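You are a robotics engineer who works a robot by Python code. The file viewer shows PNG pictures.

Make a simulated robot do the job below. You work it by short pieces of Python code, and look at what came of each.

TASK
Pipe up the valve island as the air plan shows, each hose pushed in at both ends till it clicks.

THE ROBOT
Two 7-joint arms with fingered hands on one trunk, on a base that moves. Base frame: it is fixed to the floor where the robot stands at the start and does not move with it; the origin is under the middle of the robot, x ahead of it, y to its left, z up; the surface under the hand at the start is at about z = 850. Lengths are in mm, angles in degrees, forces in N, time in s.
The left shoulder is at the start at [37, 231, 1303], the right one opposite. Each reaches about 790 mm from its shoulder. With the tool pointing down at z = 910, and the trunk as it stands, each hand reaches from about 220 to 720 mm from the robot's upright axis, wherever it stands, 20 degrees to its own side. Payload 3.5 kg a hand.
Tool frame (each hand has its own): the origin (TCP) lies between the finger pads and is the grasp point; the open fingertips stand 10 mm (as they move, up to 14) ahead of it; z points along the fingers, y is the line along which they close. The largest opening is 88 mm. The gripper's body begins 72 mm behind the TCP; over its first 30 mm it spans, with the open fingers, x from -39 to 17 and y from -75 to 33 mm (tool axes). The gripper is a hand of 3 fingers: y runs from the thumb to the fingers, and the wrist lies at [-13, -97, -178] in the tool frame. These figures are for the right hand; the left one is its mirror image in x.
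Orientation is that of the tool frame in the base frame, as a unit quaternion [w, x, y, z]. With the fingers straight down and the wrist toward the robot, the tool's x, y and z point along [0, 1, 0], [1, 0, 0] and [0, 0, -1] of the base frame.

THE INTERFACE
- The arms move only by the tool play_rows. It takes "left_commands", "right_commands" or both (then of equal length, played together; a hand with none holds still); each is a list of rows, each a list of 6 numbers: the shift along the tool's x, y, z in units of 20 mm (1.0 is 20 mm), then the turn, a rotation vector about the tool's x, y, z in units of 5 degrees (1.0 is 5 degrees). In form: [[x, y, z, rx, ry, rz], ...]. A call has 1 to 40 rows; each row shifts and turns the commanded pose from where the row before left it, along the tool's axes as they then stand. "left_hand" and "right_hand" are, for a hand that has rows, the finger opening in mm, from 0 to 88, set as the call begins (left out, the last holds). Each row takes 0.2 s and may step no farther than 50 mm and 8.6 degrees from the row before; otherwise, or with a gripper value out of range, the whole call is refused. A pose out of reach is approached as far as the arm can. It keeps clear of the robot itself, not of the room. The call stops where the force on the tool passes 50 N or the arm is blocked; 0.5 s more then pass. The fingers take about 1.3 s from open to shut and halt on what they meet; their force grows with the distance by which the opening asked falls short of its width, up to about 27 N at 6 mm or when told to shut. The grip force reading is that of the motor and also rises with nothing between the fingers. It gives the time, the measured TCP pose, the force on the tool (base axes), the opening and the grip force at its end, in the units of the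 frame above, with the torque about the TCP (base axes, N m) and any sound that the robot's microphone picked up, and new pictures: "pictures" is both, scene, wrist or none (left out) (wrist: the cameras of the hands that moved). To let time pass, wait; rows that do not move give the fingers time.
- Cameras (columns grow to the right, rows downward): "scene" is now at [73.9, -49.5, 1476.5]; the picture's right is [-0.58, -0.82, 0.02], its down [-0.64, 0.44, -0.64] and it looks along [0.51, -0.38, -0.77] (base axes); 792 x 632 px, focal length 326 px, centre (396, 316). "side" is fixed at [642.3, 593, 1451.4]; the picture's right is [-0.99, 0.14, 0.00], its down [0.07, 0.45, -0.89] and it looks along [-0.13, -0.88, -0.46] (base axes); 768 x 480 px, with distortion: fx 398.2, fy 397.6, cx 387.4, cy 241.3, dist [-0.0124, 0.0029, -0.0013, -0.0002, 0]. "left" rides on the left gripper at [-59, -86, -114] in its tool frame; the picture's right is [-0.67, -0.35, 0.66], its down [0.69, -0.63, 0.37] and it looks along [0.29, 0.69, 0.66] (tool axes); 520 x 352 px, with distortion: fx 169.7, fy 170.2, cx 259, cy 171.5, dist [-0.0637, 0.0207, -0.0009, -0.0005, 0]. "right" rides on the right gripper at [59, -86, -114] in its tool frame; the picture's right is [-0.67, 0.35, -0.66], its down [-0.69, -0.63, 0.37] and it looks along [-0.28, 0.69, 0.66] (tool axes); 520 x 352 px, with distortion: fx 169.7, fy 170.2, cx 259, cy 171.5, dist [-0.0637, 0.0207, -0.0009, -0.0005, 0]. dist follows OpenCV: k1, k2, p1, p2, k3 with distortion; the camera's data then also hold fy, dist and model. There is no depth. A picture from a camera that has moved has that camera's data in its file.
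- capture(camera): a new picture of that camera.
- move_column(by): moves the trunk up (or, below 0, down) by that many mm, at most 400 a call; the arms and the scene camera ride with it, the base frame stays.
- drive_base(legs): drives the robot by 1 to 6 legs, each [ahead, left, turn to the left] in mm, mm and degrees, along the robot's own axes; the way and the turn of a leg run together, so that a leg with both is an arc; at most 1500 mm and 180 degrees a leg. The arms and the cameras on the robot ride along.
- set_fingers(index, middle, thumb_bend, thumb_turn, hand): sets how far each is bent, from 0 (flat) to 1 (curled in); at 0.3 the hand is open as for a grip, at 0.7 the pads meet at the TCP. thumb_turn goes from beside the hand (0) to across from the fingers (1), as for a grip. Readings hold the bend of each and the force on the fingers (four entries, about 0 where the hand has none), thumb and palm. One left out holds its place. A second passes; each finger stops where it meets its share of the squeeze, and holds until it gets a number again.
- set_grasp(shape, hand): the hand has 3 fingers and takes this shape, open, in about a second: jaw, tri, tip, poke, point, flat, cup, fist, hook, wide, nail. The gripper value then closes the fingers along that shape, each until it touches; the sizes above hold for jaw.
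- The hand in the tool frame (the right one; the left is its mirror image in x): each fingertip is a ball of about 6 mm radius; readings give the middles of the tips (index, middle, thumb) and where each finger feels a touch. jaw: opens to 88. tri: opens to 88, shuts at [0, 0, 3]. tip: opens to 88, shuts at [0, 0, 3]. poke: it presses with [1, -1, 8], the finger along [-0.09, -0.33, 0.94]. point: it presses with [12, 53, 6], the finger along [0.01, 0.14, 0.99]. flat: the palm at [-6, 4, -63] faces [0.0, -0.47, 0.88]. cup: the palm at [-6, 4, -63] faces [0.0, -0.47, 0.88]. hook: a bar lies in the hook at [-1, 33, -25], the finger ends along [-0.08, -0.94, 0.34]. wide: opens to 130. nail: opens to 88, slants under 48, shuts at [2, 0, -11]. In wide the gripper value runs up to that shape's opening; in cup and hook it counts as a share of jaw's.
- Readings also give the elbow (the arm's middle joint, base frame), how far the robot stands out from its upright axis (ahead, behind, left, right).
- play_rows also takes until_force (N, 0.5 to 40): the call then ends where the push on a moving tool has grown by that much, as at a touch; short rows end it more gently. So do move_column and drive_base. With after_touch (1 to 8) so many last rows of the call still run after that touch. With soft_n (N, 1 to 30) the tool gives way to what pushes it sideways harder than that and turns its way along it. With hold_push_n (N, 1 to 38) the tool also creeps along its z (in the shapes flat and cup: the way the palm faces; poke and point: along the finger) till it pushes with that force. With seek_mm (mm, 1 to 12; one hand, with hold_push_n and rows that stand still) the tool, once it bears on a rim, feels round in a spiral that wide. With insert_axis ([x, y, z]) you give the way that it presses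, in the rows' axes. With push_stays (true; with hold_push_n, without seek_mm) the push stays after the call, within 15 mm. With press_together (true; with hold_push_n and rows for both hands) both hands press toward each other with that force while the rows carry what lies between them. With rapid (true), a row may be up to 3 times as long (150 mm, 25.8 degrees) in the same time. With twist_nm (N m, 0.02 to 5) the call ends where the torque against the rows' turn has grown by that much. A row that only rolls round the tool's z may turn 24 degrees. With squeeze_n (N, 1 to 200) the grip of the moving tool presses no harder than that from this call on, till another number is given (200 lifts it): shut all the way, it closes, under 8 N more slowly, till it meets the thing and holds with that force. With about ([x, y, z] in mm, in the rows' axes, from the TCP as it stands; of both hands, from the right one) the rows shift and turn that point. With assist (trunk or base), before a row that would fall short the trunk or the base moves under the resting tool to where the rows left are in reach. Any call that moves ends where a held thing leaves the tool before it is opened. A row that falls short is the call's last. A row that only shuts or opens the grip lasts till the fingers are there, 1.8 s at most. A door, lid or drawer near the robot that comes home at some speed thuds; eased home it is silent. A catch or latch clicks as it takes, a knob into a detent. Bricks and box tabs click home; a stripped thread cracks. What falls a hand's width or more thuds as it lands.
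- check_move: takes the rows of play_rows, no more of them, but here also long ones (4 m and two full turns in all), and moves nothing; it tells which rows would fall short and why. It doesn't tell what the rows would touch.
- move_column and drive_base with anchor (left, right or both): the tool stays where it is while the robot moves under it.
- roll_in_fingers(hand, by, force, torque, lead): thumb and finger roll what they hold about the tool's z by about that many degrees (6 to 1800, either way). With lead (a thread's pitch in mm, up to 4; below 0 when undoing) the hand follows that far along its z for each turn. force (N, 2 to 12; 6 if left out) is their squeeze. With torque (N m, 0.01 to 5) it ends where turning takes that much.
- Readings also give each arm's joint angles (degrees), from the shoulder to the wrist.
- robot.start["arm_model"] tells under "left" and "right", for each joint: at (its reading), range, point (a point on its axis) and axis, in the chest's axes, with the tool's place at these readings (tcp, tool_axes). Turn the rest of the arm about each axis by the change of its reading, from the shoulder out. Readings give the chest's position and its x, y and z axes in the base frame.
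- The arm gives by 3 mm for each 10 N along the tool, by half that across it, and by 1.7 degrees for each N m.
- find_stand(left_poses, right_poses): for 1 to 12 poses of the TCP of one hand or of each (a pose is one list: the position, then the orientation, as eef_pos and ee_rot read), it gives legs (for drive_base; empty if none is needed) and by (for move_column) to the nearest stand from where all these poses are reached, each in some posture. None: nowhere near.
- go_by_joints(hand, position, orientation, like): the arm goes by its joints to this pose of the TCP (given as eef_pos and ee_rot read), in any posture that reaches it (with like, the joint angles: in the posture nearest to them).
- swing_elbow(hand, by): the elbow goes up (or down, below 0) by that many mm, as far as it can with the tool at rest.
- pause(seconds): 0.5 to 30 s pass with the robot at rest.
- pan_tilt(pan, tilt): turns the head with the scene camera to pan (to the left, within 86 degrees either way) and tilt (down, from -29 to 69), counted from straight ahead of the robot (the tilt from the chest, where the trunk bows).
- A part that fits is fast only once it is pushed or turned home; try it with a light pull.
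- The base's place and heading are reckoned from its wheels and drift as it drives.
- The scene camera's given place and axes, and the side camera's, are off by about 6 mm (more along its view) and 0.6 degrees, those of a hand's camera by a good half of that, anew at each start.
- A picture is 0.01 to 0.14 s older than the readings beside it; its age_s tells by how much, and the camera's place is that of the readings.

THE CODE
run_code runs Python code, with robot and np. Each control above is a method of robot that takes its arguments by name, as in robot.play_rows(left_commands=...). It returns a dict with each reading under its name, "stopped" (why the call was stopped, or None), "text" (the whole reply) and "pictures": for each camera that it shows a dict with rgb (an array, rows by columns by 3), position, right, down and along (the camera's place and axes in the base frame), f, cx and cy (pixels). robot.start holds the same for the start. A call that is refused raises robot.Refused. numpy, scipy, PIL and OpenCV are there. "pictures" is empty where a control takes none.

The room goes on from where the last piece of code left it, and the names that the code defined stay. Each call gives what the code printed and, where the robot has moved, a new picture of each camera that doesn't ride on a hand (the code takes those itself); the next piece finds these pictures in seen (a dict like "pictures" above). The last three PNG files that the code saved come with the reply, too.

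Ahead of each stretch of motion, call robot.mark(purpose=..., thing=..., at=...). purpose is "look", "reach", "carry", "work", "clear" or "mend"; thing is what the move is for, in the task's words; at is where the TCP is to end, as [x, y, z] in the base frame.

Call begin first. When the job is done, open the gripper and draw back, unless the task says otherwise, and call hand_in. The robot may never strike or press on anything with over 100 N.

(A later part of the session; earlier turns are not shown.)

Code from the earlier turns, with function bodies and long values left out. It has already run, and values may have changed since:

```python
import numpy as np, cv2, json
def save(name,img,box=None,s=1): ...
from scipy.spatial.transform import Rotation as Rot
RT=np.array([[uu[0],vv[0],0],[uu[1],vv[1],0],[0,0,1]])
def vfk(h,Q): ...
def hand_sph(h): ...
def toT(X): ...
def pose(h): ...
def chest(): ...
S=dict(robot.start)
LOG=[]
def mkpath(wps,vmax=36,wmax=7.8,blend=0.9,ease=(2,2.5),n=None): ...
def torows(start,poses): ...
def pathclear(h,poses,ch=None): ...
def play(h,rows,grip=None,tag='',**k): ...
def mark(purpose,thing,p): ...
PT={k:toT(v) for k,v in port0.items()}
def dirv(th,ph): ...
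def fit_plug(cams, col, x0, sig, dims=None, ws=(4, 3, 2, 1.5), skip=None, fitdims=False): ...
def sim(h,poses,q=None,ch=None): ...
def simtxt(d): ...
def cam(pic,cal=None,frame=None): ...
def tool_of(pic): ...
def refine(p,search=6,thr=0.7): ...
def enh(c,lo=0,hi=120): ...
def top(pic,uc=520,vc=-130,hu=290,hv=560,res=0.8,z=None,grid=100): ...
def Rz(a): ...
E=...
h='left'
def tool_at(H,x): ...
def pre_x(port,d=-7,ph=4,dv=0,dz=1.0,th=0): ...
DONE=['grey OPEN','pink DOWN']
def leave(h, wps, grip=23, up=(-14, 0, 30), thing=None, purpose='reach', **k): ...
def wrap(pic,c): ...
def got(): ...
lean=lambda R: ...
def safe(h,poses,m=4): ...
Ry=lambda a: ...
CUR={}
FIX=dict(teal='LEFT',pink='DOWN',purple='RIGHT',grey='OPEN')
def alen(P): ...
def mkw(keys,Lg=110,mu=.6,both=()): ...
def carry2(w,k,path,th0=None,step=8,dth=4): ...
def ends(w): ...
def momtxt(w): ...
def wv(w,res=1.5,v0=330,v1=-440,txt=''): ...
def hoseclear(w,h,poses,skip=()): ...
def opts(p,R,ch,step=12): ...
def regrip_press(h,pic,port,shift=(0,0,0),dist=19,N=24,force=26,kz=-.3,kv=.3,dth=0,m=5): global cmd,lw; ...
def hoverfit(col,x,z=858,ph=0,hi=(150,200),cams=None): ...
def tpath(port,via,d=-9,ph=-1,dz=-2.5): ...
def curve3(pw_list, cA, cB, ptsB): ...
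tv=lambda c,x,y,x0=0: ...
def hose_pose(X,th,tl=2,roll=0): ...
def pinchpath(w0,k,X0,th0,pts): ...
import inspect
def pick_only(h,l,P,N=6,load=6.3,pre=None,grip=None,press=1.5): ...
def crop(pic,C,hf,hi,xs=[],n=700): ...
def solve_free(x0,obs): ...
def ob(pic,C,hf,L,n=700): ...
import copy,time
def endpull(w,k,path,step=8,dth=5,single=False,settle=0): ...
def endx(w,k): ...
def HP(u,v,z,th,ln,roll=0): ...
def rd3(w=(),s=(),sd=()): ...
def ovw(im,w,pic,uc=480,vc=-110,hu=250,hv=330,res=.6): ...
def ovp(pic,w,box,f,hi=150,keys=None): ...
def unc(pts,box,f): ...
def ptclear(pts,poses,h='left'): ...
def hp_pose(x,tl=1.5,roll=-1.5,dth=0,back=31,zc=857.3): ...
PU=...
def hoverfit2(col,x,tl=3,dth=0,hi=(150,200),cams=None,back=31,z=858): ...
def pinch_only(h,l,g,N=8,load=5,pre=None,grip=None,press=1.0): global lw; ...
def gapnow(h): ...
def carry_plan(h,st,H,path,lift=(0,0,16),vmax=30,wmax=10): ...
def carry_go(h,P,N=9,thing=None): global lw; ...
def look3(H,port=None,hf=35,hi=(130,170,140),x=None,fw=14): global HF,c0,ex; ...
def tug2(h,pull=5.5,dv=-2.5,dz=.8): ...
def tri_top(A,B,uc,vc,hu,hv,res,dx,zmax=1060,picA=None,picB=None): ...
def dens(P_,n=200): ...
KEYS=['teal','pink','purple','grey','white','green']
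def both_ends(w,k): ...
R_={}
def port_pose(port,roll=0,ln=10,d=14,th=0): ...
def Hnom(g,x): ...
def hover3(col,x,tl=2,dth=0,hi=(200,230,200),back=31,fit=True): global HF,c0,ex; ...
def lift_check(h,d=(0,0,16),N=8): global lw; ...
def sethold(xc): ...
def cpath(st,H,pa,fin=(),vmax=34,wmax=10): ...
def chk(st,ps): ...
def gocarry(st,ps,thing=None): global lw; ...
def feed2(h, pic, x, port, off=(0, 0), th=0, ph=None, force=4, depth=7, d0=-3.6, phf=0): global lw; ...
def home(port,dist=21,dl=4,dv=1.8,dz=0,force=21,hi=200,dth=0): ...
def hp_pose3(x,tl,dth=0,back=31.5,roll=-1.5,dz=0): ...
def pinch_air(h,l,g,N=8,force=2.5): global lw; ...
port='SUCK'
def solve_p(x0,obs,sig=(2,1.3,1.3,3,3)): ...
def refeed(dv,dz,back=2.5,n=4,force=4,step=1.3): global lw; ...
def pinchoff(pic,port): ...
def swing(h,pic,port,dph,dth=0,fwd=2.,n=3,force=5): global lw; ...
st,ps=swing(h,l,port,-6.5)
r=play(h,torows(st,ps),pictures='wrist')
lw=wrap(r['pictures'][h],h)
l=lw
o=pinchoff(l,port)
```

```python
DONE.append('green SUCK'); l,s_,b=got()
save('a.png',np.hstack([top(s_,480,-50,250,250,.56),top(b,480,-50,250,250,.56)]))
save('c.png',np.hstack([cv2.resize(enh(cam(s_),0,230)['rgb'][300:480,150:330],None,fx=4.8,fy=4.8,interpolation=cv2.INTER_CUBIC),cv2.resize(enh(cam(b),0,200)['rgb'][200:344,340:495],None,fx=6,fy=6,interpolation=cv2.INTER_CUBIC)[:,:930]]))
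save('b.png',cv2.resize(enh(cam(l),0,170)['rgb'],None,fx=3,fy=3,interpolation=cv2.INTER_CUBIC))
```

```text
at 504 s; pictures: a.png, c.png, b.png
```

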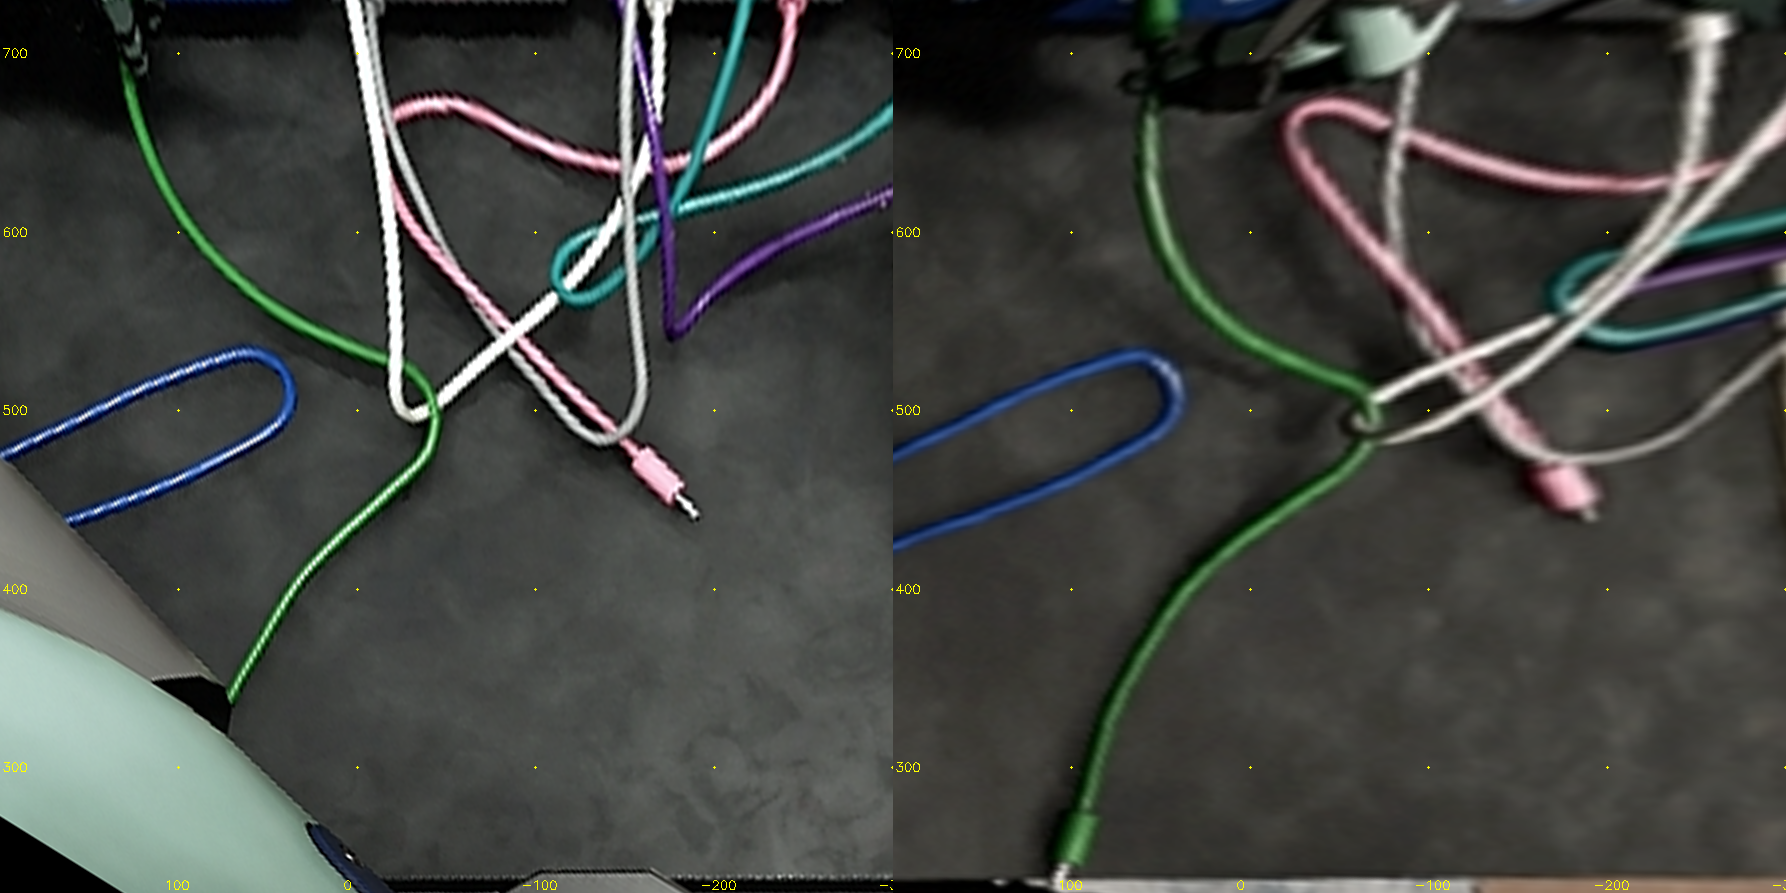

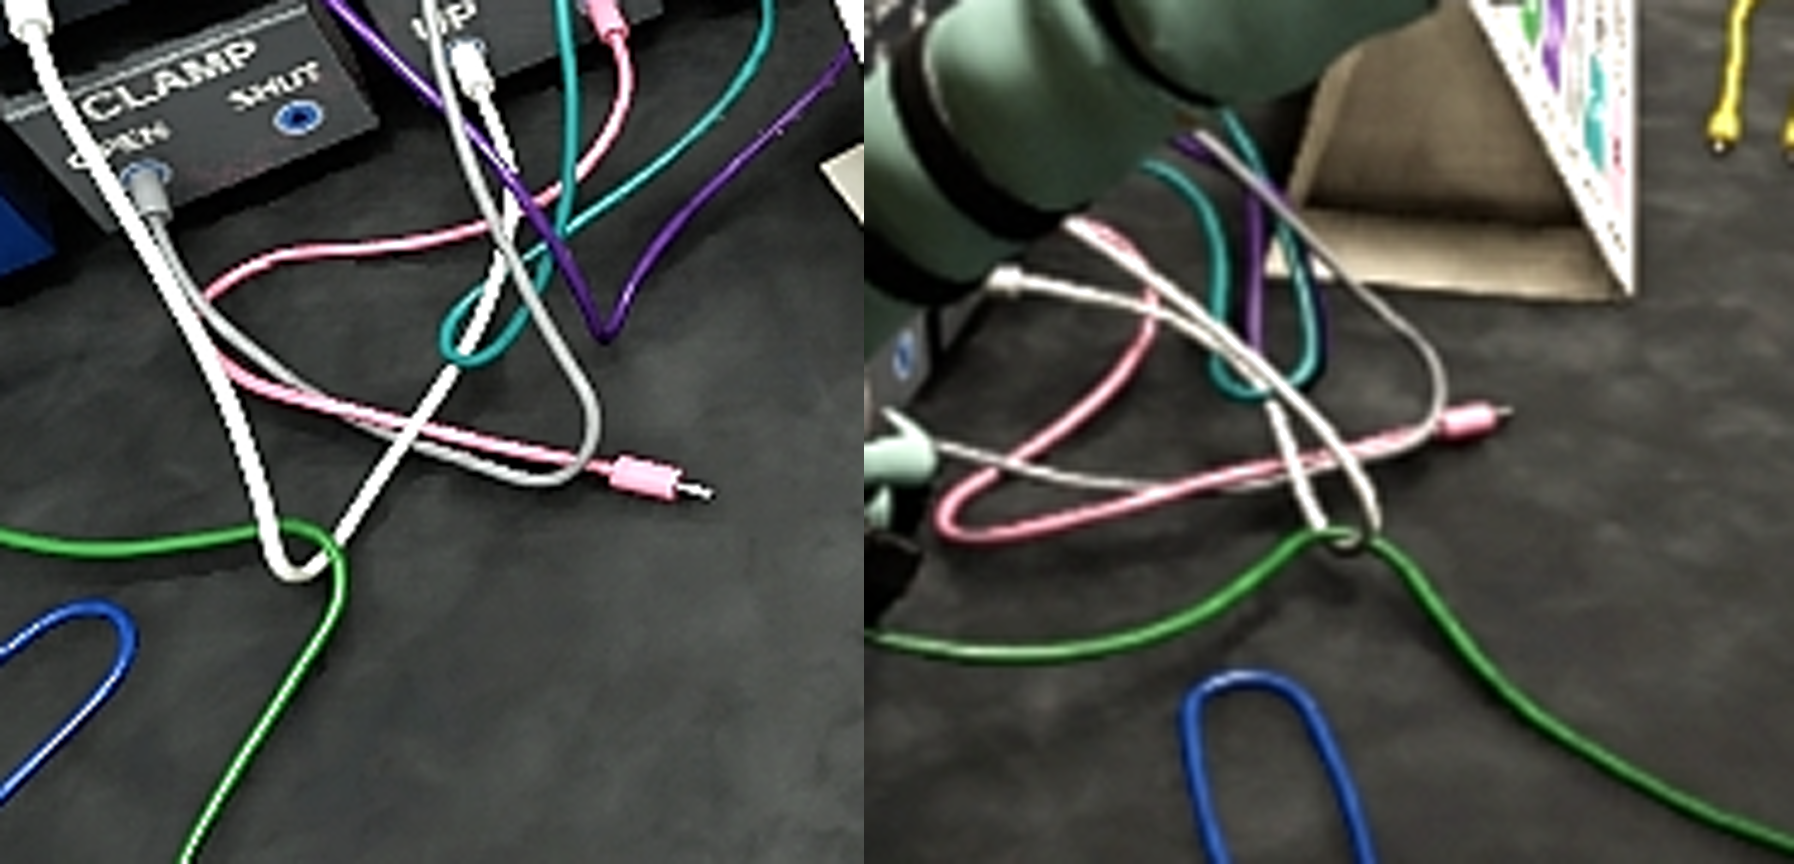

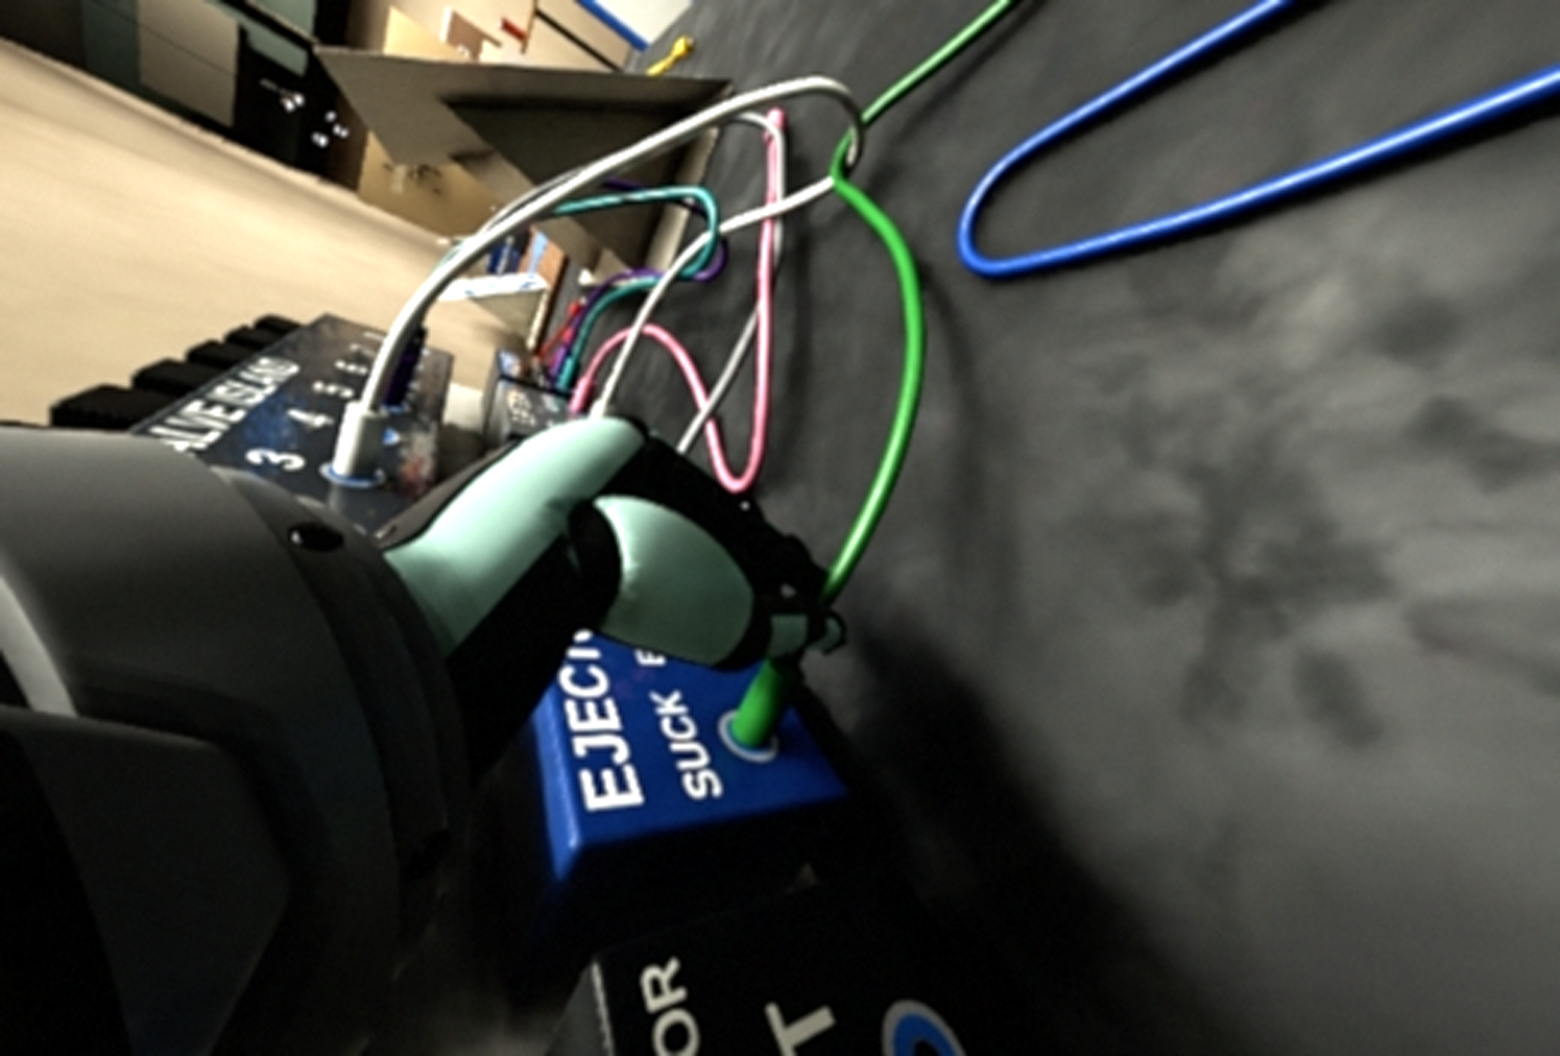

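```python
c0=np.array([480,-152,872.]); ex=[]; HF=(60,60,70)
xk=np.array(fit_plug([cam(s_),cam(b)],'pink',[461,-168,864,-138,-10],(5,5,5,8,10))[:5]); print(xk.round(1))
save('a.png',np.hstack([crop(p_,c0,f_,h_,[xk],600) for p_,f_,h_ in zip((l,s_,b),HF,(170,230,200))]))
a_=(480,-50,250,250,.56,893)
G=tri_top([(372,0),(385,100),(415,200),(465,290),(520,365),(570,420),(603,440),(632,422),(643,370),(634,280),(628,180)],[(1413,60),(1395,160),(1392,240),(1418,320),(1470,395),(1525,445),(1575,460),(1650,452),(1715,410),(1786,345)],*a_)
Pk=tri_top([(792,0),(775,90),(720,145),(640,168),(550,150),(490,115),(440,103),(400,118),(388,160),(408,220),(465,285),(530,355),(600,420),(637,453)],[(1760,150),(1700,175),(1620,185),(1520,170),(1430,140),(1350,108),(1310,108),(1291,135),(1330,200),(1410,295),(1480,385),(1545,470)],*a_)
Wh=tri_top([(660,0),(655,120),(620,210),(560,295),(490,360),(440,403),(412,416),(396,395),(393,280),(380,150),(355,0)],[(1708,20),(1695,150),(1660,230),(1560,315),(1450,365),(1380,400),(1350,425),(1380,441),(1470,410),(1560,345),(1660,255),(1786,120)],*a_)
Gr=tri_top([(128,80),(150,160),(200,245),(290,320),(380,360),(420,375),(436,410),(420,462),(360,520),(300,580),(232,695)],[(1150,100),(1147,180),(1180,270),(1250,340),(1340,385),(1372,405),(1372,440),(1330,482),(1240,545),(1175,605),(1115,710),(1085,815)],*a_)
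for nm,X in (('grey',G),('pink',Pk),('white',Wh),('green',Gr)): print(nm,round(alen(X)),X.round().astype(int).tolist())
```

```text
[ 461.2 -168.7  860.3 -132.1  -10.3]
grey 403 [[690, -20, 895], [638, -27, 895], [595, -39, 883], [555, -64, 873], [517, -93, 869], [486, -121, 869], [467, -140, 883], [468, -157, 895], [485, -163, 910], [515, -160, 932], [564, -157, 932]]
pink 545 [[697, -241, 889], [649, -232, 889], [619, -203, 889], [616, -160, 879], [636, -110, 867], [668, -74, 853], [670, -47, 859], [662, -25, 858], [635, -19, 862], [590, -34, 876], [557, -64, 874], [521, -99, 870], [491, -137, 862], [476, -157, 857]]
white 441 [[681, -172, 904], [622, -169, 901], [577, -151, 899], [541, -118, 888], [516, -78, 873], [498, -49, 866], [475, -39, 889], [478, -34, 902], [511, -42, 936], [549, -45, 966], [589, -42, 995]]
green 442 [[646, 107, 897], [611, 99, 890], [571, 76, 883], [537, 31, 875], [523, -15, 863], [517, -36, 860], [491, -48, 871], [465, -38, 867], [436, -3, 861], [404, 31, 858], [341, 70, 855]]
at 504 s; pictures: a.png
```

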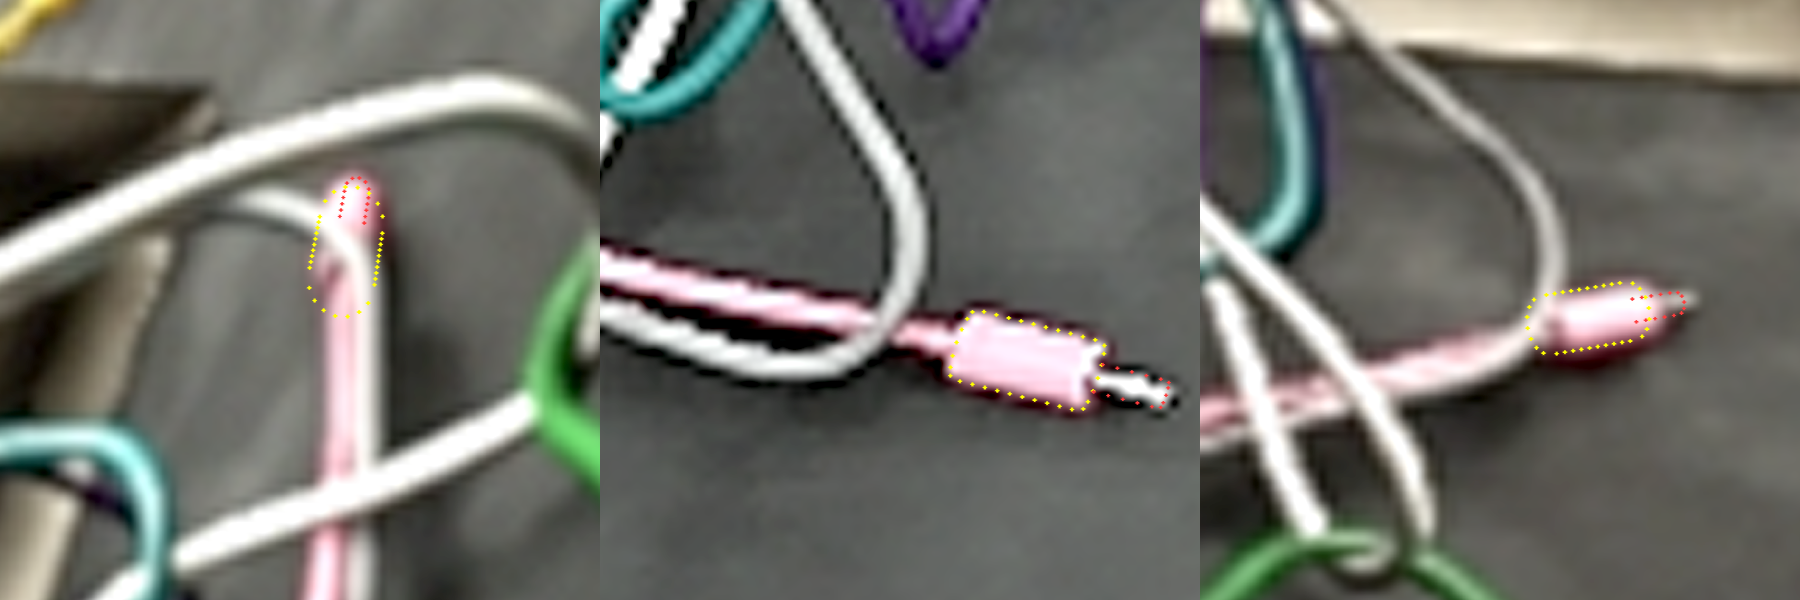

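```python
GU=np.array([(485,-163,910),(515,-160,932),(560,-163,965),(610,-172,1003),(650,-180,1024)],float); GL=G[3:9]
TE2=np.array([(646,-234,1021),(615,-228,1003),(589,-212,979),(565,-185,945),(548,-160,915),(537,-135,900),(540,-115,892),(556,-115,886)],float)
def ptc(pts,poses,skip=()):
    Hs=hand_sph(h); X=dens(pts,40); D=np.array([np.linalg.norm((p+Hs[:,:3]@R.T)[:,None]-X[None],axis=2)-Hs[:,3:4]-3 for p,R in poses]); D=D.min(0).min(1); j=D.argmin(); return int(D[j]),int(j)
for tl in (-10,-16,-22):
    for dth in (-12,0,12):
        g=hp_pose3(xk,tl,dth=dth); f=(g[0]+dirv(xk[3],0)*40,g[1]); print(tl,dth,'PU',ptc(PU,[g]),'TE',ptc(TE2,[g]),'GU',ptc(GU,[g]),'| front',ptc(PU,[f]),ptc(GU,[f]),ptc(GL,[f]),pathclear(h,[g,f,(f[0]+[0,0,30],f[1])])[0])
print(g[0].round(1))
```

```text
-10 -12 PU (8, 9) TE (1, 9) GU (2, 8) | front (31, 9) (29, 8) (17, 6) (-14, 'plan', 0)
-10 0 PU (-6, 9) TE (9, 9) GU (-9, 9) | front (15, 9) (24, 8) (21, 6) (-14, 'plan', 0)
-10 12 PU (-22, 9) TE (24, 0) GU (-13, 9) | front (-2, 9) (7, 9) (19, 8) (-5, 'plan', 0)
-16 -12 PU (15, 9) TE (9, 9) GU (2, 8) | front (41, 9) (32, 8) (20, 6) (-13, 'plan', 0)
-16 0 PU (1, 9) TE (7, 9) GU (3, 4) | front (25, 9) (28, 8) (23, 6) (-25, 'plan', 0)
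-16 12 PU (-13, 9) TE (17, 9) GU (-9, 9) | front (9, 9) (21, 9) (22, 8) (-20, 'plan', 0)
-22 -12 PU (23, 9) TE (20, 9) GU (4, 8) | front (52, 9) (35, 8) (22, 6) (-8, 'plan', 0)
-22 0 PU (10, 9) TE (10, 9) GU (4, 8) | front (37, 9) (31, 8) (26, 6) (-29, 'plan', 0)
-22 12 PU (-3, 9) TE (12, 9) GU (0, 9) | front (21, 9) (27, 8) (25, 8) (-34, 'plan', 0)
[ 479.3 -145.5  869. ]
at 504 s; pictures: none, as the robot has not moved
```

```python
for tl in (-10,-14,-18,-22):
    for dth in (-20,-12,-4):
        g=hp_pose3(xk,tl,dth=dth); f0=hp_pose3(xk,tl+11,dth=dth); f=(g[0]+dirv(xk[3]+dth*.4,0)*34+[0,0,1],f0[1]); up=(f[0]+[-12,0,28],f[1])
        print(tl,dth,'PU',ptc(PU,[g]),'TE',ptc(TE2,[g]),'GU',ptc(GU,[g]),pathclear(h,[g])[0],'| front',ptc(PU,[f]),ptc(GU,[f]),ptc(GL,[f]),pathclear(h,[f])[0],pathclear(h,[up])[0])
```

```text
-10 -20 PU (17, 9) TE (5, 9) GU (1, 8) (7, 'plan', 0) | front (22, 9) (20, 8) (10, 6) (1, 'plan', 0) (11, 'plan', 0)
-10 -12 PU (8, 9) TE (1, 9) GU (2, 8) (8, 'plan', 0) | front (12, 9) (16, 9) (11, 6) (4, 'plan', 0) (8, 'plan', 0)
-10 -4 PU (-1, 9) TE (5, 9) GU (-3, 9) (12, 'plan', 0) | front (1, 9) (2, 9) (12, 6) (10, 'plan', 0) (11, 'plan', 0)
-14 -20 PU (21, 9) TE (13, 9) GU (1, 8) (5, 'plan', 0) | front (26, 9) (22, 8) (11, 6) (-1, 'plan', 0) (12, 'plan', 0)
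-14 -12 PU (12, 9) TE (6, 9) GU (2, 8) (2, 'plan', 0) | front (16, 9) (19, 8) (13, 6) (-2, 'plan', 0) (6, 'plan', 0)
-14 -4 PU (3, 9) TE (5, 9) GU (3, 8) (4, 'plan', 0) | front (6, 9) (11, 9) (14, 6) (2, 'plan', 0) (5, 'plan', 0)
-18 -20 PU (25, 9) TE (22, 9) GU (2, 8) (3, 'plan', 0) | front (31, 9) (24, 8) (13, 6) (-2, 'plan', 0) (16, 'plan', 0)
-18 -12 PU (17, 9) TE (13, 9) GU (3, 8) (-4, 'plan', 0) | front (22, 9) (21, 8) (14, 6) (-7, 'plan', 0) (6, 'plan', 0)
-18 -4 PU (9, 9) TE (8, 9) GU (3, 8) (-4, 'plan', 0) | front (12, 9) (19, 8) (15, 6) (-6, 'plan', 0) (0, 'plan', 0)
-22 -20 PU (27, 8) TE (31, 9) GU (4, 8) (2, 'plan', 0) | front (37, 9) (26, 8) (15, 6) (0, 'plan', 0) (20, 'plan', 0)
-22 -12 PU (23, 9) TE (20, 9) GU (4, 8) (-8, 'plan', 0) | front (28, 9) (23, 8) (16, 6) (-10, 'plan', 0) (7, 'plan', 0)
-22 -4 PU (15, 9) TE (13, 9) GU (4, 8) (-11, 'plan', 0) | front (18, 9) (21, 8) (17, 6) (-14, 'plan', 0) (-2, 'plan', 0)
at 504 s; pictures: none, as the robot has not moved
```

```python
for tl in (-2,-5,-8):
    for dth in (-24,-16,-8):
        g=hp_pose3(xk,tl,dth=dth); f0=hp_pose3(xk,tl+9,dth=dth); f=(g[0]+dirv(xk[3]+dth*.3,0)*30+[0,0,1],f0[1]); up=(f[0]+[-16,0,26],f[1])
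        print(tl,dth,'PU',ptc(PU,[g]),'TE',ptc(TE2,[g]),'GU',ptc(GU,[g]),pathclear(h,[g])[0],'| front',ptc(PU,[f]),ptc(TE2,[f]),ptc(GU,[f]),ptc(GL,[f]),pathclear(h,[f])[0],pathclear(h,[up])[0])
g=hp_pose3(xk,-5,dth=-14); opts(*g,chest(),20)
```

```text
-2 -24 PU (15, 7) TE (-8, 9) GU (1, 8) (15, 'plan', 0) | front (23, 9) (-5, 9) (12, 4) (4, 6) (7, 'plan', 0) (12, 'plan', 0)
-2 -16 PU (8, 9) TE (-6, 9) GU (0, 7) (19, 'plan', 0) | front (13, 9) (-15, 9) (11, 9) (5, 6) (14, 'plan', 0) (15, 'plan', 0)
-2 -8 PU (0, 9) TE (3, 9) GU (-15, 9) (27, 'plan', 0) | front (4, 9) (-9, 9) (-4, 9) (7, 6) (23, 'plan', 0) (21, 'plan', 0)
-5 -24 PU (17, 9) TE (-1, 9) GU (0, 8) (12, 'plan', 0) | front (24, 9) (1, 9) (15, 4) (5, 6) (4, 'plan', 0) (12, 'plan', 0)
-5 -16 PU (9, 9) TE (-4, 9) GU (1, 8) (14, 'plan', 0) | front (14, 9) (-8, 9) (14, 4) (6, 6) (8, 'plan', 0) (12, 'plan', 0)
-5 -8 PU (0, 9) TE (1, 9) GU (-8, 9) (20, 'plan', 0) | front (4, 9) (-8, 9) (0, 9) (8, 6) (16, 'plan', 0) (16, 'plan', 0)
-8 -24 PU (19, 9) TE (4, 9) GU (1, 8) (10, 'plan', 0) | front (26, 9) (8, 9) (17, 4) (6, 6) (2, 'plan', 0) (14, 'plan', 0)
-8 -16 PU (11, 9) TE (0, 9) GU (1, 8) (10, 'plan', 0) | front (16, 9) (-1, 9) (15, 8) (7, 6) (4, 'plan', 0) (10, 'plan', 0)
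-8 -8 PU (1, 9) TE (1, 9) GU (-1, 9) (13, 'plan', 0) | front (5, 9) (-5, 9) (5, 9) (9, 6) (9, 'plan', 0) (11, 'plan', 0)
[37, 51, -60, 83, 125, -134, -103] clear 53 self 229 elbow [457, 13, 1158]
[57, 55, -93, 83, 128, -105, -117] clear 47 self 229 elbow [487, -24, 1226]
[77, 49, -127, 83, 140, -80, -133] clear 37 self 229 elbow [489, -90, 1284]
[37, 51, -60, 83, -154, 134, -21] clear 53 self 229 elbow [457, 13, 1158]
[57, 55, -93, 83, -118, 105, -4] clear 47 self 229 elbow [487, -24, 1226]
[77, 49, -127, 83, -86, 80, 1] clear 37 self 229 elbow [489, -90, 1284]
[77, -19, 127, 83, -84, -87, 153] clear 16 self 114 elbow [275, -279, 1199]
[77, -19, 127, 83, 45, 87, -78] clear 16 self 114 elbow [275, -279, 1199]
at 504 s; pictures: none, as the robot has not moved
```

```python
xo=np.array(fit_plug([cam(b)],'green',[260,97,858,168,0],(6,6,.05,10,.1))[:5]); print(xo.round(1))
ch=chest()
for dth in (-12,0,12):
    print('dth',dth); opts(*hp_pose(xo,2,dth=dth),ch,30)
print('port 4'); opts(*port_pose('4',0,6),ch,20)
```

```text
[260.3  99.7 858.  160.7  -0. ]
dth -12
[-33, 59, -43, 135, 50, -134, -151] clear 154 self 70 elbow [276, 261, 1166]
[-3, 72, -79, 136, 60, -129, -128] clear 156 self 70 elbow [383, 202, 1185]
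[27, 70, -114, 136, 62, -119, -114] clear 157 self 70 elbow [443, 125, 1193]
[-33, 59, -43, 135, 130, 134, -70] clear 153 self 71 elbow [276, 261, 1166]
[-3, 72, -79, 136, 148, 129, -40] clear 156 self 71 elbow [383, 202, 1185]
dth 0
[-33, 57, -38, 134, 62, -139, -141] clear 152 self 77 elbow [270, 258, 1158]
[-3, 72, -74, 135, 68, -126, -122] clear 157 self 77 elbow [386, 201, 1188]
[27, 72, -110, 135, 67, -112, -113] clear 159 self 76 elbow [446, 129, 1202]
[-33, 57, -38, 134, 135, 139, -67] clear 152 self 77 elbow [270, 258, 1158]
[-3, 72, -74, 135, 160, 126, -31] clear 157 self 77 elbow [386, 201, 1188]
dth 12
[-33, 55, -33, 133, 73, -143, -131] clear 152 self 87 elbow [265, 255, 1151]
[-3, 73, -70, 134, 75, -121, -118] clear 157 self 87 elbow [389, 201, 1193]
[27, 74, -106, 134, 71, -104, -111] clear 160 self 87 elbow [447, 134, 1213]
[57, 59, -143, 133, 66, -81, -100] clear 162 self 86 elbow [487, 12, 1225]
[-33, 55, -33, 133, 141, 143, -63] clear 151 self 87 elbow [265, 255, 1151]
[57, 59, -143, 133, -161, 81, 33] clear 162 self 87 elbow [487, 12, 1225]
port 4
[17, 92, -37, 84, 142, -50, -56] clear 84 self 326 elbow [442, 172, 1311]
[37, 97, -65, 85, 154, -44, -66] clear 87 self 322 elbow [449, 158, 1341]
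[17, 92, -37, 84, -64, 50, 98] clear 84 self 326 elbow [442, 172, 1311]
[37, 97, -65, 85, -49, 44, 91] clear 87 self 322 elbow [449, 158, 1341]
[57, 98, -90, 85, -38, 41, 85] clear 88 self 317 elbow [454, 147, 1360]
[77, 97, -115, 85, -27, 38, 78] clear 90 self 311 elbow [459, 133, 1377]
[97, 92, -143, 84, -8, 37, 64] clear 92 self 301 elbow [466, 108, 1399]
[17, 37, 37, 84, 101, -127, -22] clear 69 self 217 elbow [398, 59, 1093]
[77, 20, 115, 85, 1, -134, -87] clear 78 self 199 elbow [443, -178, 1252]
[97, 37, 143, 84, -50, -96, -120] clear 88 self 219 elbow [471, -139, 1368]
[77, 20, 115, 85, 81, 134, -7] clear 78 self 199 elbow [443, -178, 1252]
[97, 37, 143, 84, 72, 96, 1] clear 88 self 219 elbow [471, -139, 1368]
at 504 s; pictures: none, as the robot has not moved
```

```python
CUR['grey']=np.vstack([[681,-21,903],G[1:9],[(515,-160,932),(560,-163,965),(610,-172,1003),(650,-180,1024),(681,-181,1028)]])
CUR['pink']=np.array([(681,-241,903),(649,-232,897),(619,-203,889),(616,-160,879),(634,-110,869),(658,-74,862),(668,-47,859),(660,-25,858),(635,-19,862),(590,-34,876),(557,-64,881),(521,-99,872),(491,-137,864),(470,-159,862)],float)
CUR['white']=np.array([(681,-171,903),(622,-169,901),(577,-151,899),(541,-118,892),(512,-78,884),(490,-49,878),(475,-38,886),(478,-34,902),(511,-42,936),(549,-45,966),(589,-42,995),(640,-34,1022),(681,-31,1028)],float)
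CUR['green']=np.array([(681,111,903),(646,107,897),(611,99,890),(571,76,883),(537,31,880),(515,-10,884),(500,-36,888),(486,-48,889),(465,-38,876),(436,-3,863),(404,31,856),(341,70,854),(300,86,856),(272,95,858)],float)
CUR['teal']=np.array([(681,-319,903),(650,-313,900),(618,-275,895),(600,-222,890),(585,-170,884),(570,-128,882),(556,-115,886),(540,-115,892),(537,-135,902),(548,-160,917),(565,-185,945),(589,-212,979),(615,-228,1003),(646,-234,1021),(681,-231,1028)],float)
FIX['green']='SUCK'; print({k:round(alen(CUR[k])) for k in KEYS})
W0=mkw(KEYS,Lg=140,mu=.7,both=('teal','purple','grey','white')); W0.muh=.7
for i in range(8): W0.step()
ims=[wv(W0,1.3,200,-330,'now')]; print(ends(W0))
pg=[(290,90,920,135),(390,50,1020,80),(520,-50,1062,25),(600,-81,1048,4),(645,-81,1034,0),(693,-81,1028,0)]
w=carry2(copy.deepcopy(W0),'green',pg,th0=160); R_['g4']=w; print(momtxt(w),ends(w)); ims.append(wv(w,1.3,200,-330,'green 4'))
pp=[(420,-190,885,-135),(400,-215,960,-105),(470,-235,1035,-50),(590,-272,1050,-10),(645,-281,1034,0),(693,-281,1028,0)]
w=carry2(copy.deepcopy(w),'pink',pp,th0=-135); R_['p8']=w; print(momtxt(w)); ims.append(wv(w,1.3,200,-330,'pink 8'))
save('a.png',np.hstack(ims))
```

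```text
{'teal': 534, 'pink': 526, 'purple': 533, 'grey': 539, 'white': 531, 'green': 543}
{'pink': [458, -170, 858, -132], 'green': [265, 105, 858, 157]}
M max [11.0, 31.0, 15.0] end [-7.0, 21.0, 10.0] {'pink': [457, -180, 858, -134]}
M max [6.0, 41.0, 17.0] end [6.0, 22.0, 14.0]
at 504 s; pictures: a.png
```

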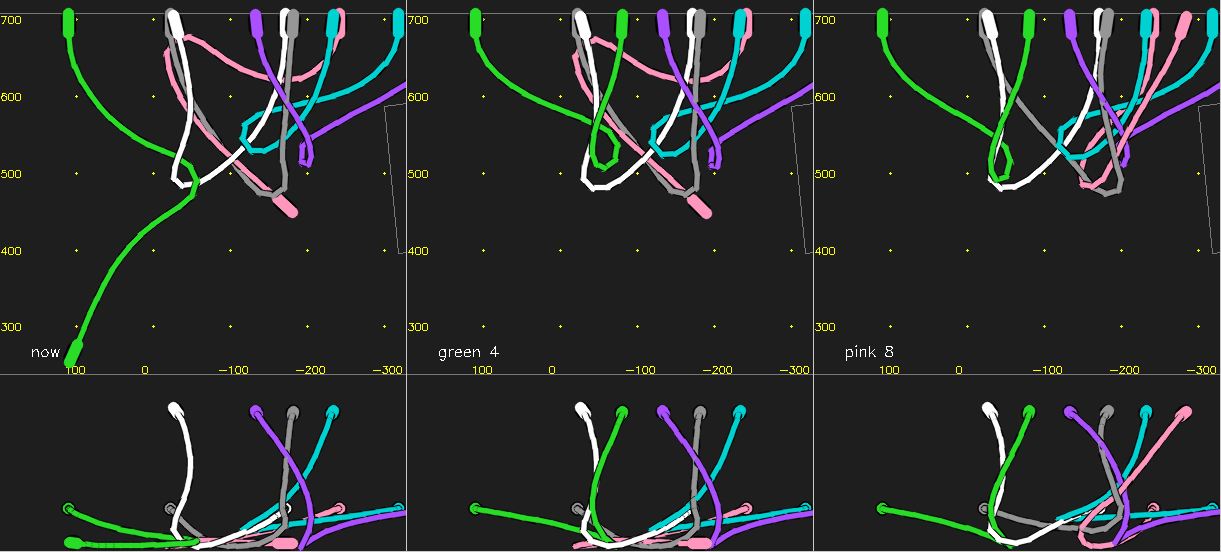

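```python
for rl in (-25,-35,-45):
    g=port_pose('SHUT',rl,12); a=port_pose('SHUT',rl,12,-14); a2=(a[0]+[-12,50,14],a[1]); a3=(a[0]+[-25,130,25],a[1]); print(rl,[hoseclear(R_['p8'],h,[x]) for x in (g,a,a2,a3)])
g=hp_pose(xo,2,dth=-10); hv=(g[0]+[0,0,26],g[1]); st=pose(h)
wps=[HP(560,125,965,25,8),HP(430,130,955,85,4),HP(320,108,915,138,2),hv]
rows,poses,ok=leave(h,wps,up=(-10,0,26),vmax=36,wmax=11); d=sim(h,poses); print(np.round(d['Q']).astype(int)[::2].tolist()); print(chk(st,poses)[:400]); print(pathclear(h,poses),hoseclear(W0,h,poses[2:]))
Hn=Hnom(g,xo); pa=[(275,95,905,145,4),(380,55,1010,85,16),(520,-50,1062,25,16),(600,-81,1048,4,14),(645,-81,1030,0,13),pre_x('4',d=-12,th=0,ph=12,dz=-1)]
ps=mkpath([g,(g[0]+[0,0,16],g[1])]+[tool_at(Hn,w) for w in pa],vmax=34,wmax=10,ease=(2.5,2.5),blend=.8); d=sim(h,poses+[g]+ps); print(simtxt(d)); print(np.round(d['Q']).astype(int)[len(poses)::2].tolist())
```

```text
-25 [{'grey': 20, 'white': 3, 'green': 22}, {'grey': 13, 'white': -10, 'green': 6}, {'white': -12, 'green': -1}, {}]
-35 [{'grey': 11, 'white': 16}, {'grey': 7, 'white': 3, 'green': 11}, {'white': -9, 'green': 6}, {}]
-45 [{'grey': 1, 'green': 4}, {'grey': 2, 'white': 10, 'green': 14}, {'white': 0, 'green': 13}, {}]
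19 rows;  | err 0.053 arm 60(row 0) hand 24 self 71 limit 0 q4min 55 q6min 36 dq 27 end [-20, 71, -58, 141, 139, 137, -55] (24, 'island', 2)
[[4, 87, -53, 56, -28, 63, 28], [-11, 99, -47, 75, -7, 48, 31], [-29, 113, -45, 96, 45, 36, 11], [-29, 119, -54, 113, 87, 39, -15], [-30, 120, -57, 126, 115, 50, -32], [-31, 116, -57, 136, 132, 65, -41], [-30, 107, -56, 143, 142, 83, -49], [-27, 93, -55, 144, 145, 105, -53], [-23, 78, -56, 144, 142, 128, -56], [-20, 71, -58, 141, 139, 137, -55]]
every row is in reach
left fingertips at the last pose, as now bent (base frame): [[307.0, -36.0, 882.0], [294.0, -26.0, 883.0], [292.0, -41.0, 882.0]]
((24, 'island', 2), (49, 'table', 6)) {}
err 0.589 arm 60(row 0) hand 22 self 70 limit 0 q4min 55 q6min 0 dq 36 end [-66, 120, 39, 92, 164, -25, -102]
[[-20, 67, -58, 135, 140, 133, -55], [-17, 71, -60, 141, 138, 137, -60], [-7, 79, -68, 144, 132, 144, -78], [-2, 86, -70, 144, 130, 141, -93], [-1, 98, -67, 144, 138, 126, -99], [0, 112, -61, 144, 151, 100, -97], [1, 122, -57, 144, 158, 72, -95], [2, 126, -52, 144, 163, 45, -95], [1, 124, -45, 134, 164, 15, -94], [-30, 113, -8, 111, 153, -14, -80], [-66, 119, 38, 94, 164, -24, -101]]
at 504 s; pictures: scene, side
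```

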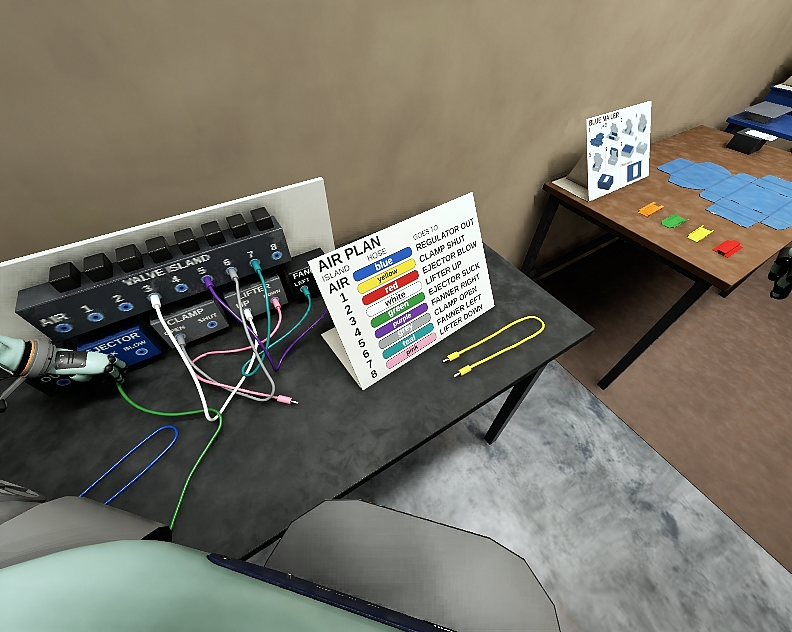

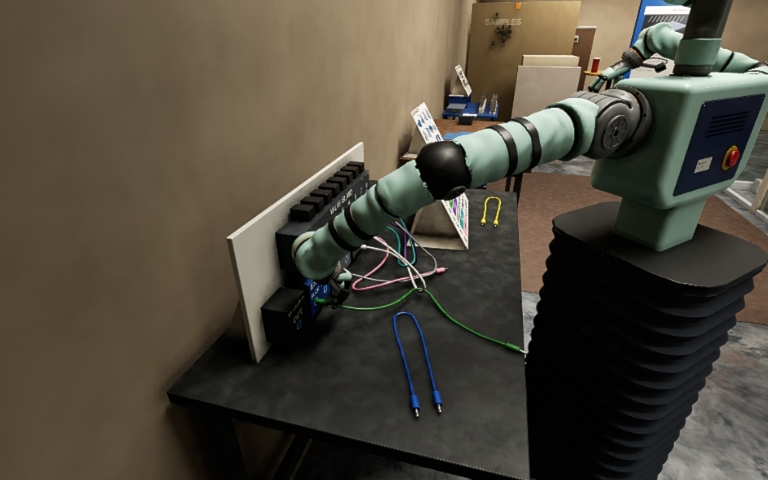

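```python
g=hp_pose(xo,2,dth=-10); hv=(g[0]+[0,0,22],g[1])
wps=[HP(570,135,950,20,8),HP(440,165,915,80,4),HP(335,125,892,135,2),hv]
rows,poses,ok=leave(h,wps,up=(-10,0,26),vmax=36,wmax=11); d=sim(h,poses); print(np.round(d['Q']).astype(int)[::2].tolist()); print(pathclear(h,poses),hoseclear(W0,h,poses[2:]))
Hn=Hnom(g,xo)
for pa in ([(300,130,880,140,2),(440,160,915,80,5),(545,90,985,25,10),(595,0,1058,4,12),(630,-75,1046,0,12),pre_x('4',d=-12,th=0,ph=11,dz=-1)],
           [(300,130,880,140,2),(440,150,915,70,5),(520,60,975,15,8),(540,-50,1030,-3,10),(620,-81,1032,0,11),pre_x('4',d=-12,th=0,ph=11,dz=-1)]):
    ps=mkpath([g,(g[0]+[0,0,14],g[1])]+[tool_at(Hn,w) for w in pa],vmax=34,wmax=10,ease=(2.5,2.5),blend=.8); d=sim(h,poses+[g]+ps); print(simtxt(d),hoseclear(W0,h,ps,skip=('green',))); print(np.round(d['Q']).astype(int)[len(poses)::2].tolist())
    w=carry2(copy.deepcopy(W0),'green',[p[:4] for p in pa[:-1]]+[(693,-81,1028,0)],th0=160); print(momtxt(w),ends(w)); ims.append(wv(w,1.3,200,-330,'green 4'))
save('a.png',np.hstack(ims[-2:]))
```

```text
19 rows;  | err 0.000 arm 60(row 0) hand 24 self 71 limit 3 q4min 55 q6min 37 dq 25 end [-22, 69, -56, 140, 138, 137, -57] (24, 'island', 2)
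[[4, 87, -53, 56, -28, 63, 28], [-11, 98, -47, 74, -7, 49, 31], [-31, 110, -43, 93, 41, 37, 13], [-35, 114, -49, 107, 83, 39, -13], [-37, 112, -52, 118, 110, 49, -30], [-37, 108, -53, 126, 127, 61, -40], [-35, 100, -52, 134, 140, 78, -47], [-32, 90, -51, 138, 145, 98, -52], [-26, 76, -53, 140, 142, 124, -56], [-22, 69, -56, 140, 138, 137, -57]]
((24, 'island', 2), (45, 'table', 6)) {}
err 0.022 arm 60(row 0) hand 22 self 71 limit 0 q4min 55 q6min 36 dq 25 end [-66, 143, 1, 88, 45, 44, 18] {}
[[-22, 66, -56, 135, 139, 133, -56], [-23, 72, -55, 138, 140, 128, -58], [-27, 83, -55, 139, 141, 111, -61], [-28, 92, -55, 137, 139, 93, -60], [-30, 102, -56, 134, 135, 75, -56], [-30, 109, -56, 130, 125, 60, -51], [-29, 116, -55, 127, 112, 49, -44], [-27, 122, -53, 122, 92, 41, -31], [-27, 129, -47, 118, 69, 37, -13], [-31, 135, -36, 113, 53, 38, 2], [-45, 137, -15, 105, 47, 37, 13], [-64, 142, -1, 90, 45, 43, 18]]
M max [9.0, 29.0, 13.0] end [-7.0, 21.0, 10.0] {'pink': [457, -179, 858, -133]}
err 0.024 arm 60(row 0) hand 22 self 71 limit 0 q4min 55 q6min 26 dq 25 end [-66, 142, 2, 88, 43, 43, 20] {}
[[-22, 66, -56, 135, 139, 133, -56], [-23, 72, -55, 138, 140, 128, -58], [-26, 82, -56, 139, 140, 112, -61], [-28, 90, -57, 138, 137, 96, -62], [-29, 99, -58, 135, 131, 79, -60], [-30, 106, -58, 131, 122, 63, -54], [-29, 113, -57, 128, 111, 51, -49], [-27, 118, -54, 124, 93, 41, -38], [-25, 123, -48, 121, 70, 32, -20], [-27, 128, -35, 122, 57, 27, -5], [-41, 132, -15, 113, 48, 28, 11], [-59, 139, -1, 96, 44, 37, 18], [-66, 142, 2, 88, 43, 43, 20]]
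M max [12.0, 21.0, 16.0] end [-7.0, 21.0, 10.0] {'pink': [457, -180, 858, -133]}
at 504 s; pictures: a.png
```

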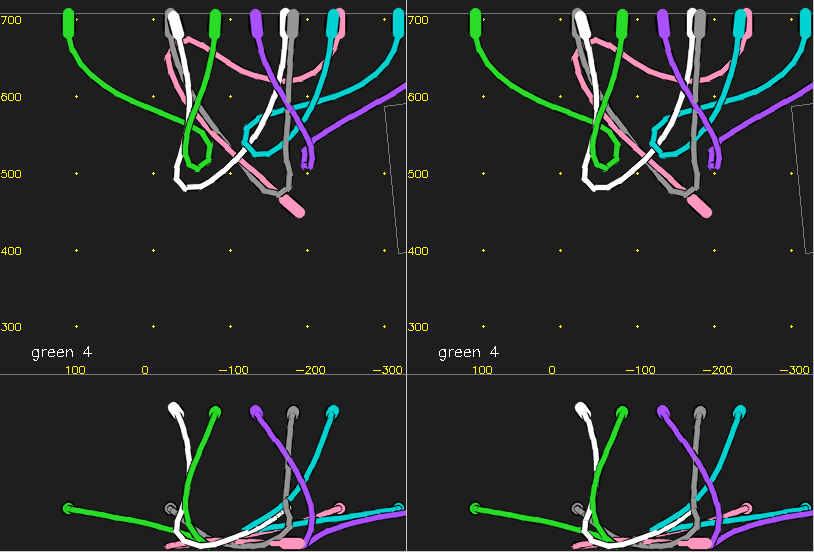

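```python
pa=[(300,130,880,140,2),(440,150,915,70,5),(520,60,975,15,8),(540,-50,1030,-3,10),(620,-81,1032,0,11),pre_x('4',d=-12,th=0,ph=11,dz=-1)]
ps=mkpath([g,(g[0]+[0,0,14],g[1])]+[tool_at(Hn,w) for w in pa],vmax=34,wmax=10,ease=(2.5,2.5),blend=.8)
fin=[tool_at(Hn,pre_x('4',d=d,th=0,ph=p_,dz=0)) for d,p_ in ((-4,8),(6,2),(26,6))]
seq=poses[1::2]+[poses[-1],g]+ps[1::1]+fin; print(len(seq)); print(chk(st,seq)[:700])
import scipy
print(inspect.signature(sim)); d=sim(h,poses+[g]+ps+fin); E=vfk(h,d['Q'])[2][:,3]@chest()[1].T+chest()[0]; print(np.round(E[len(poses)::3]).tolist()); print(np.round(d['Q'][-4:]).tolist(),np.round(d['err'][-6:],3))
```

```text
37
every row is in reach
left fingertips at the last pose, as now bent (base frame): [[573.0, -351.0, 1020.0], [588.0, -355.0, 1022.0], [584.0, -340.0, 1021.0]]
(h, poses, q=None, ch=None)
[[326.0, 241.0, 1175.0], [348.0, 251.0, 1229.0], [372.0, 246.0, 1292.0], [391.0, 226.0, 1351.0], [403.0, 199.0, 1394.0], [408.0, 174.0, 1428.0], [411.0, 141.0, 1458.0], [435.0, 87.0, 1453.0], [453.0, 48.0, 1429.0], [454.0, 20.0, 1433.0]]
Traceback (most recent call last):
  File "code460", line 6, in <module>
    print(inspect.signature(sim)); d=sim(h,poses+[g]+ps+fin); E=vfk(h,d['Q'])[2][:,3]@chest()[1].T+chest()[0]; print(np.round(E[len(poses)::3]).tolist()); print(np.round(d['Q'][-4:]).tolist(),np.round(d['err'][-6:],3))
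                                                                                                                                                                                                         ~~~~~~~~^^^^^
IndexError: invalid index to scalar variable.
at 504 s; pictures: scene, side
```

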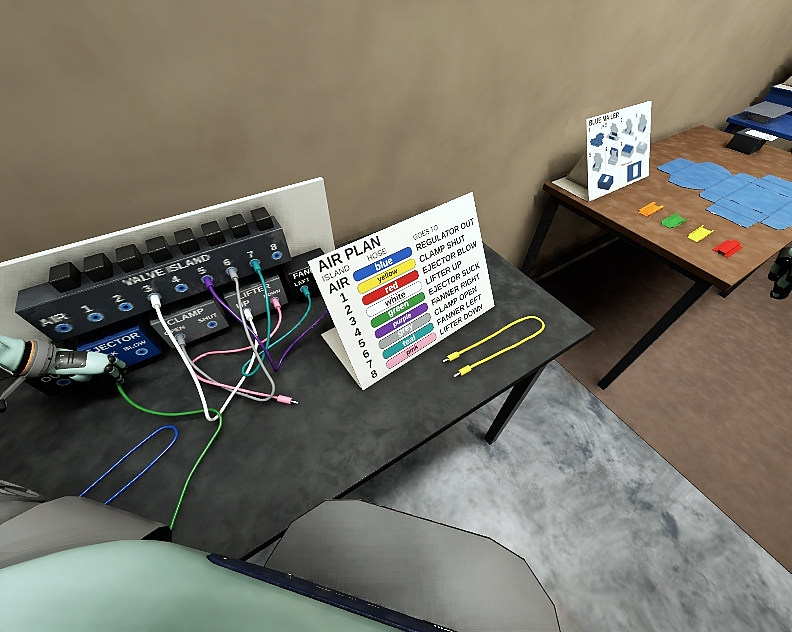

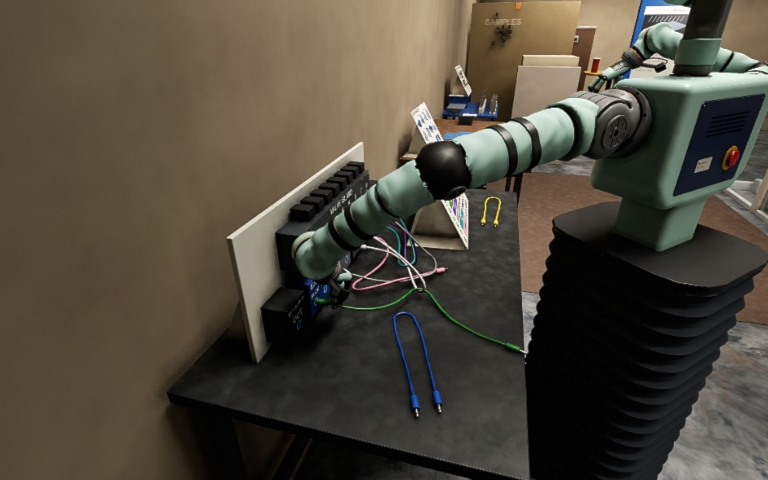

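```python
THING='green hose end for port 4'; mark('reach',THING,g[0]); r=play(h,[[0]*6]+rows,grip=20,rapid=True,pictures='wrist'); lw=wrap(r['pictures'][h],h); print(r.get('heard'),(pose(h)[0]-hv[0]).round(1))
```

```text
left T [285.9  89.4 883.3] q [-23.  69. -55. 140. 138. 137. -58.] elbow [ 328.  240. 1188.] F [ 0.3  0.8 -0.2] w 22.3 gf 0.0 t 510.7
   {"left joints allow a turn about the tool's z of": [180.0, -130.0]}
None [-5.  -2.   0.3]
at 511 s; pictures: scene, side
```

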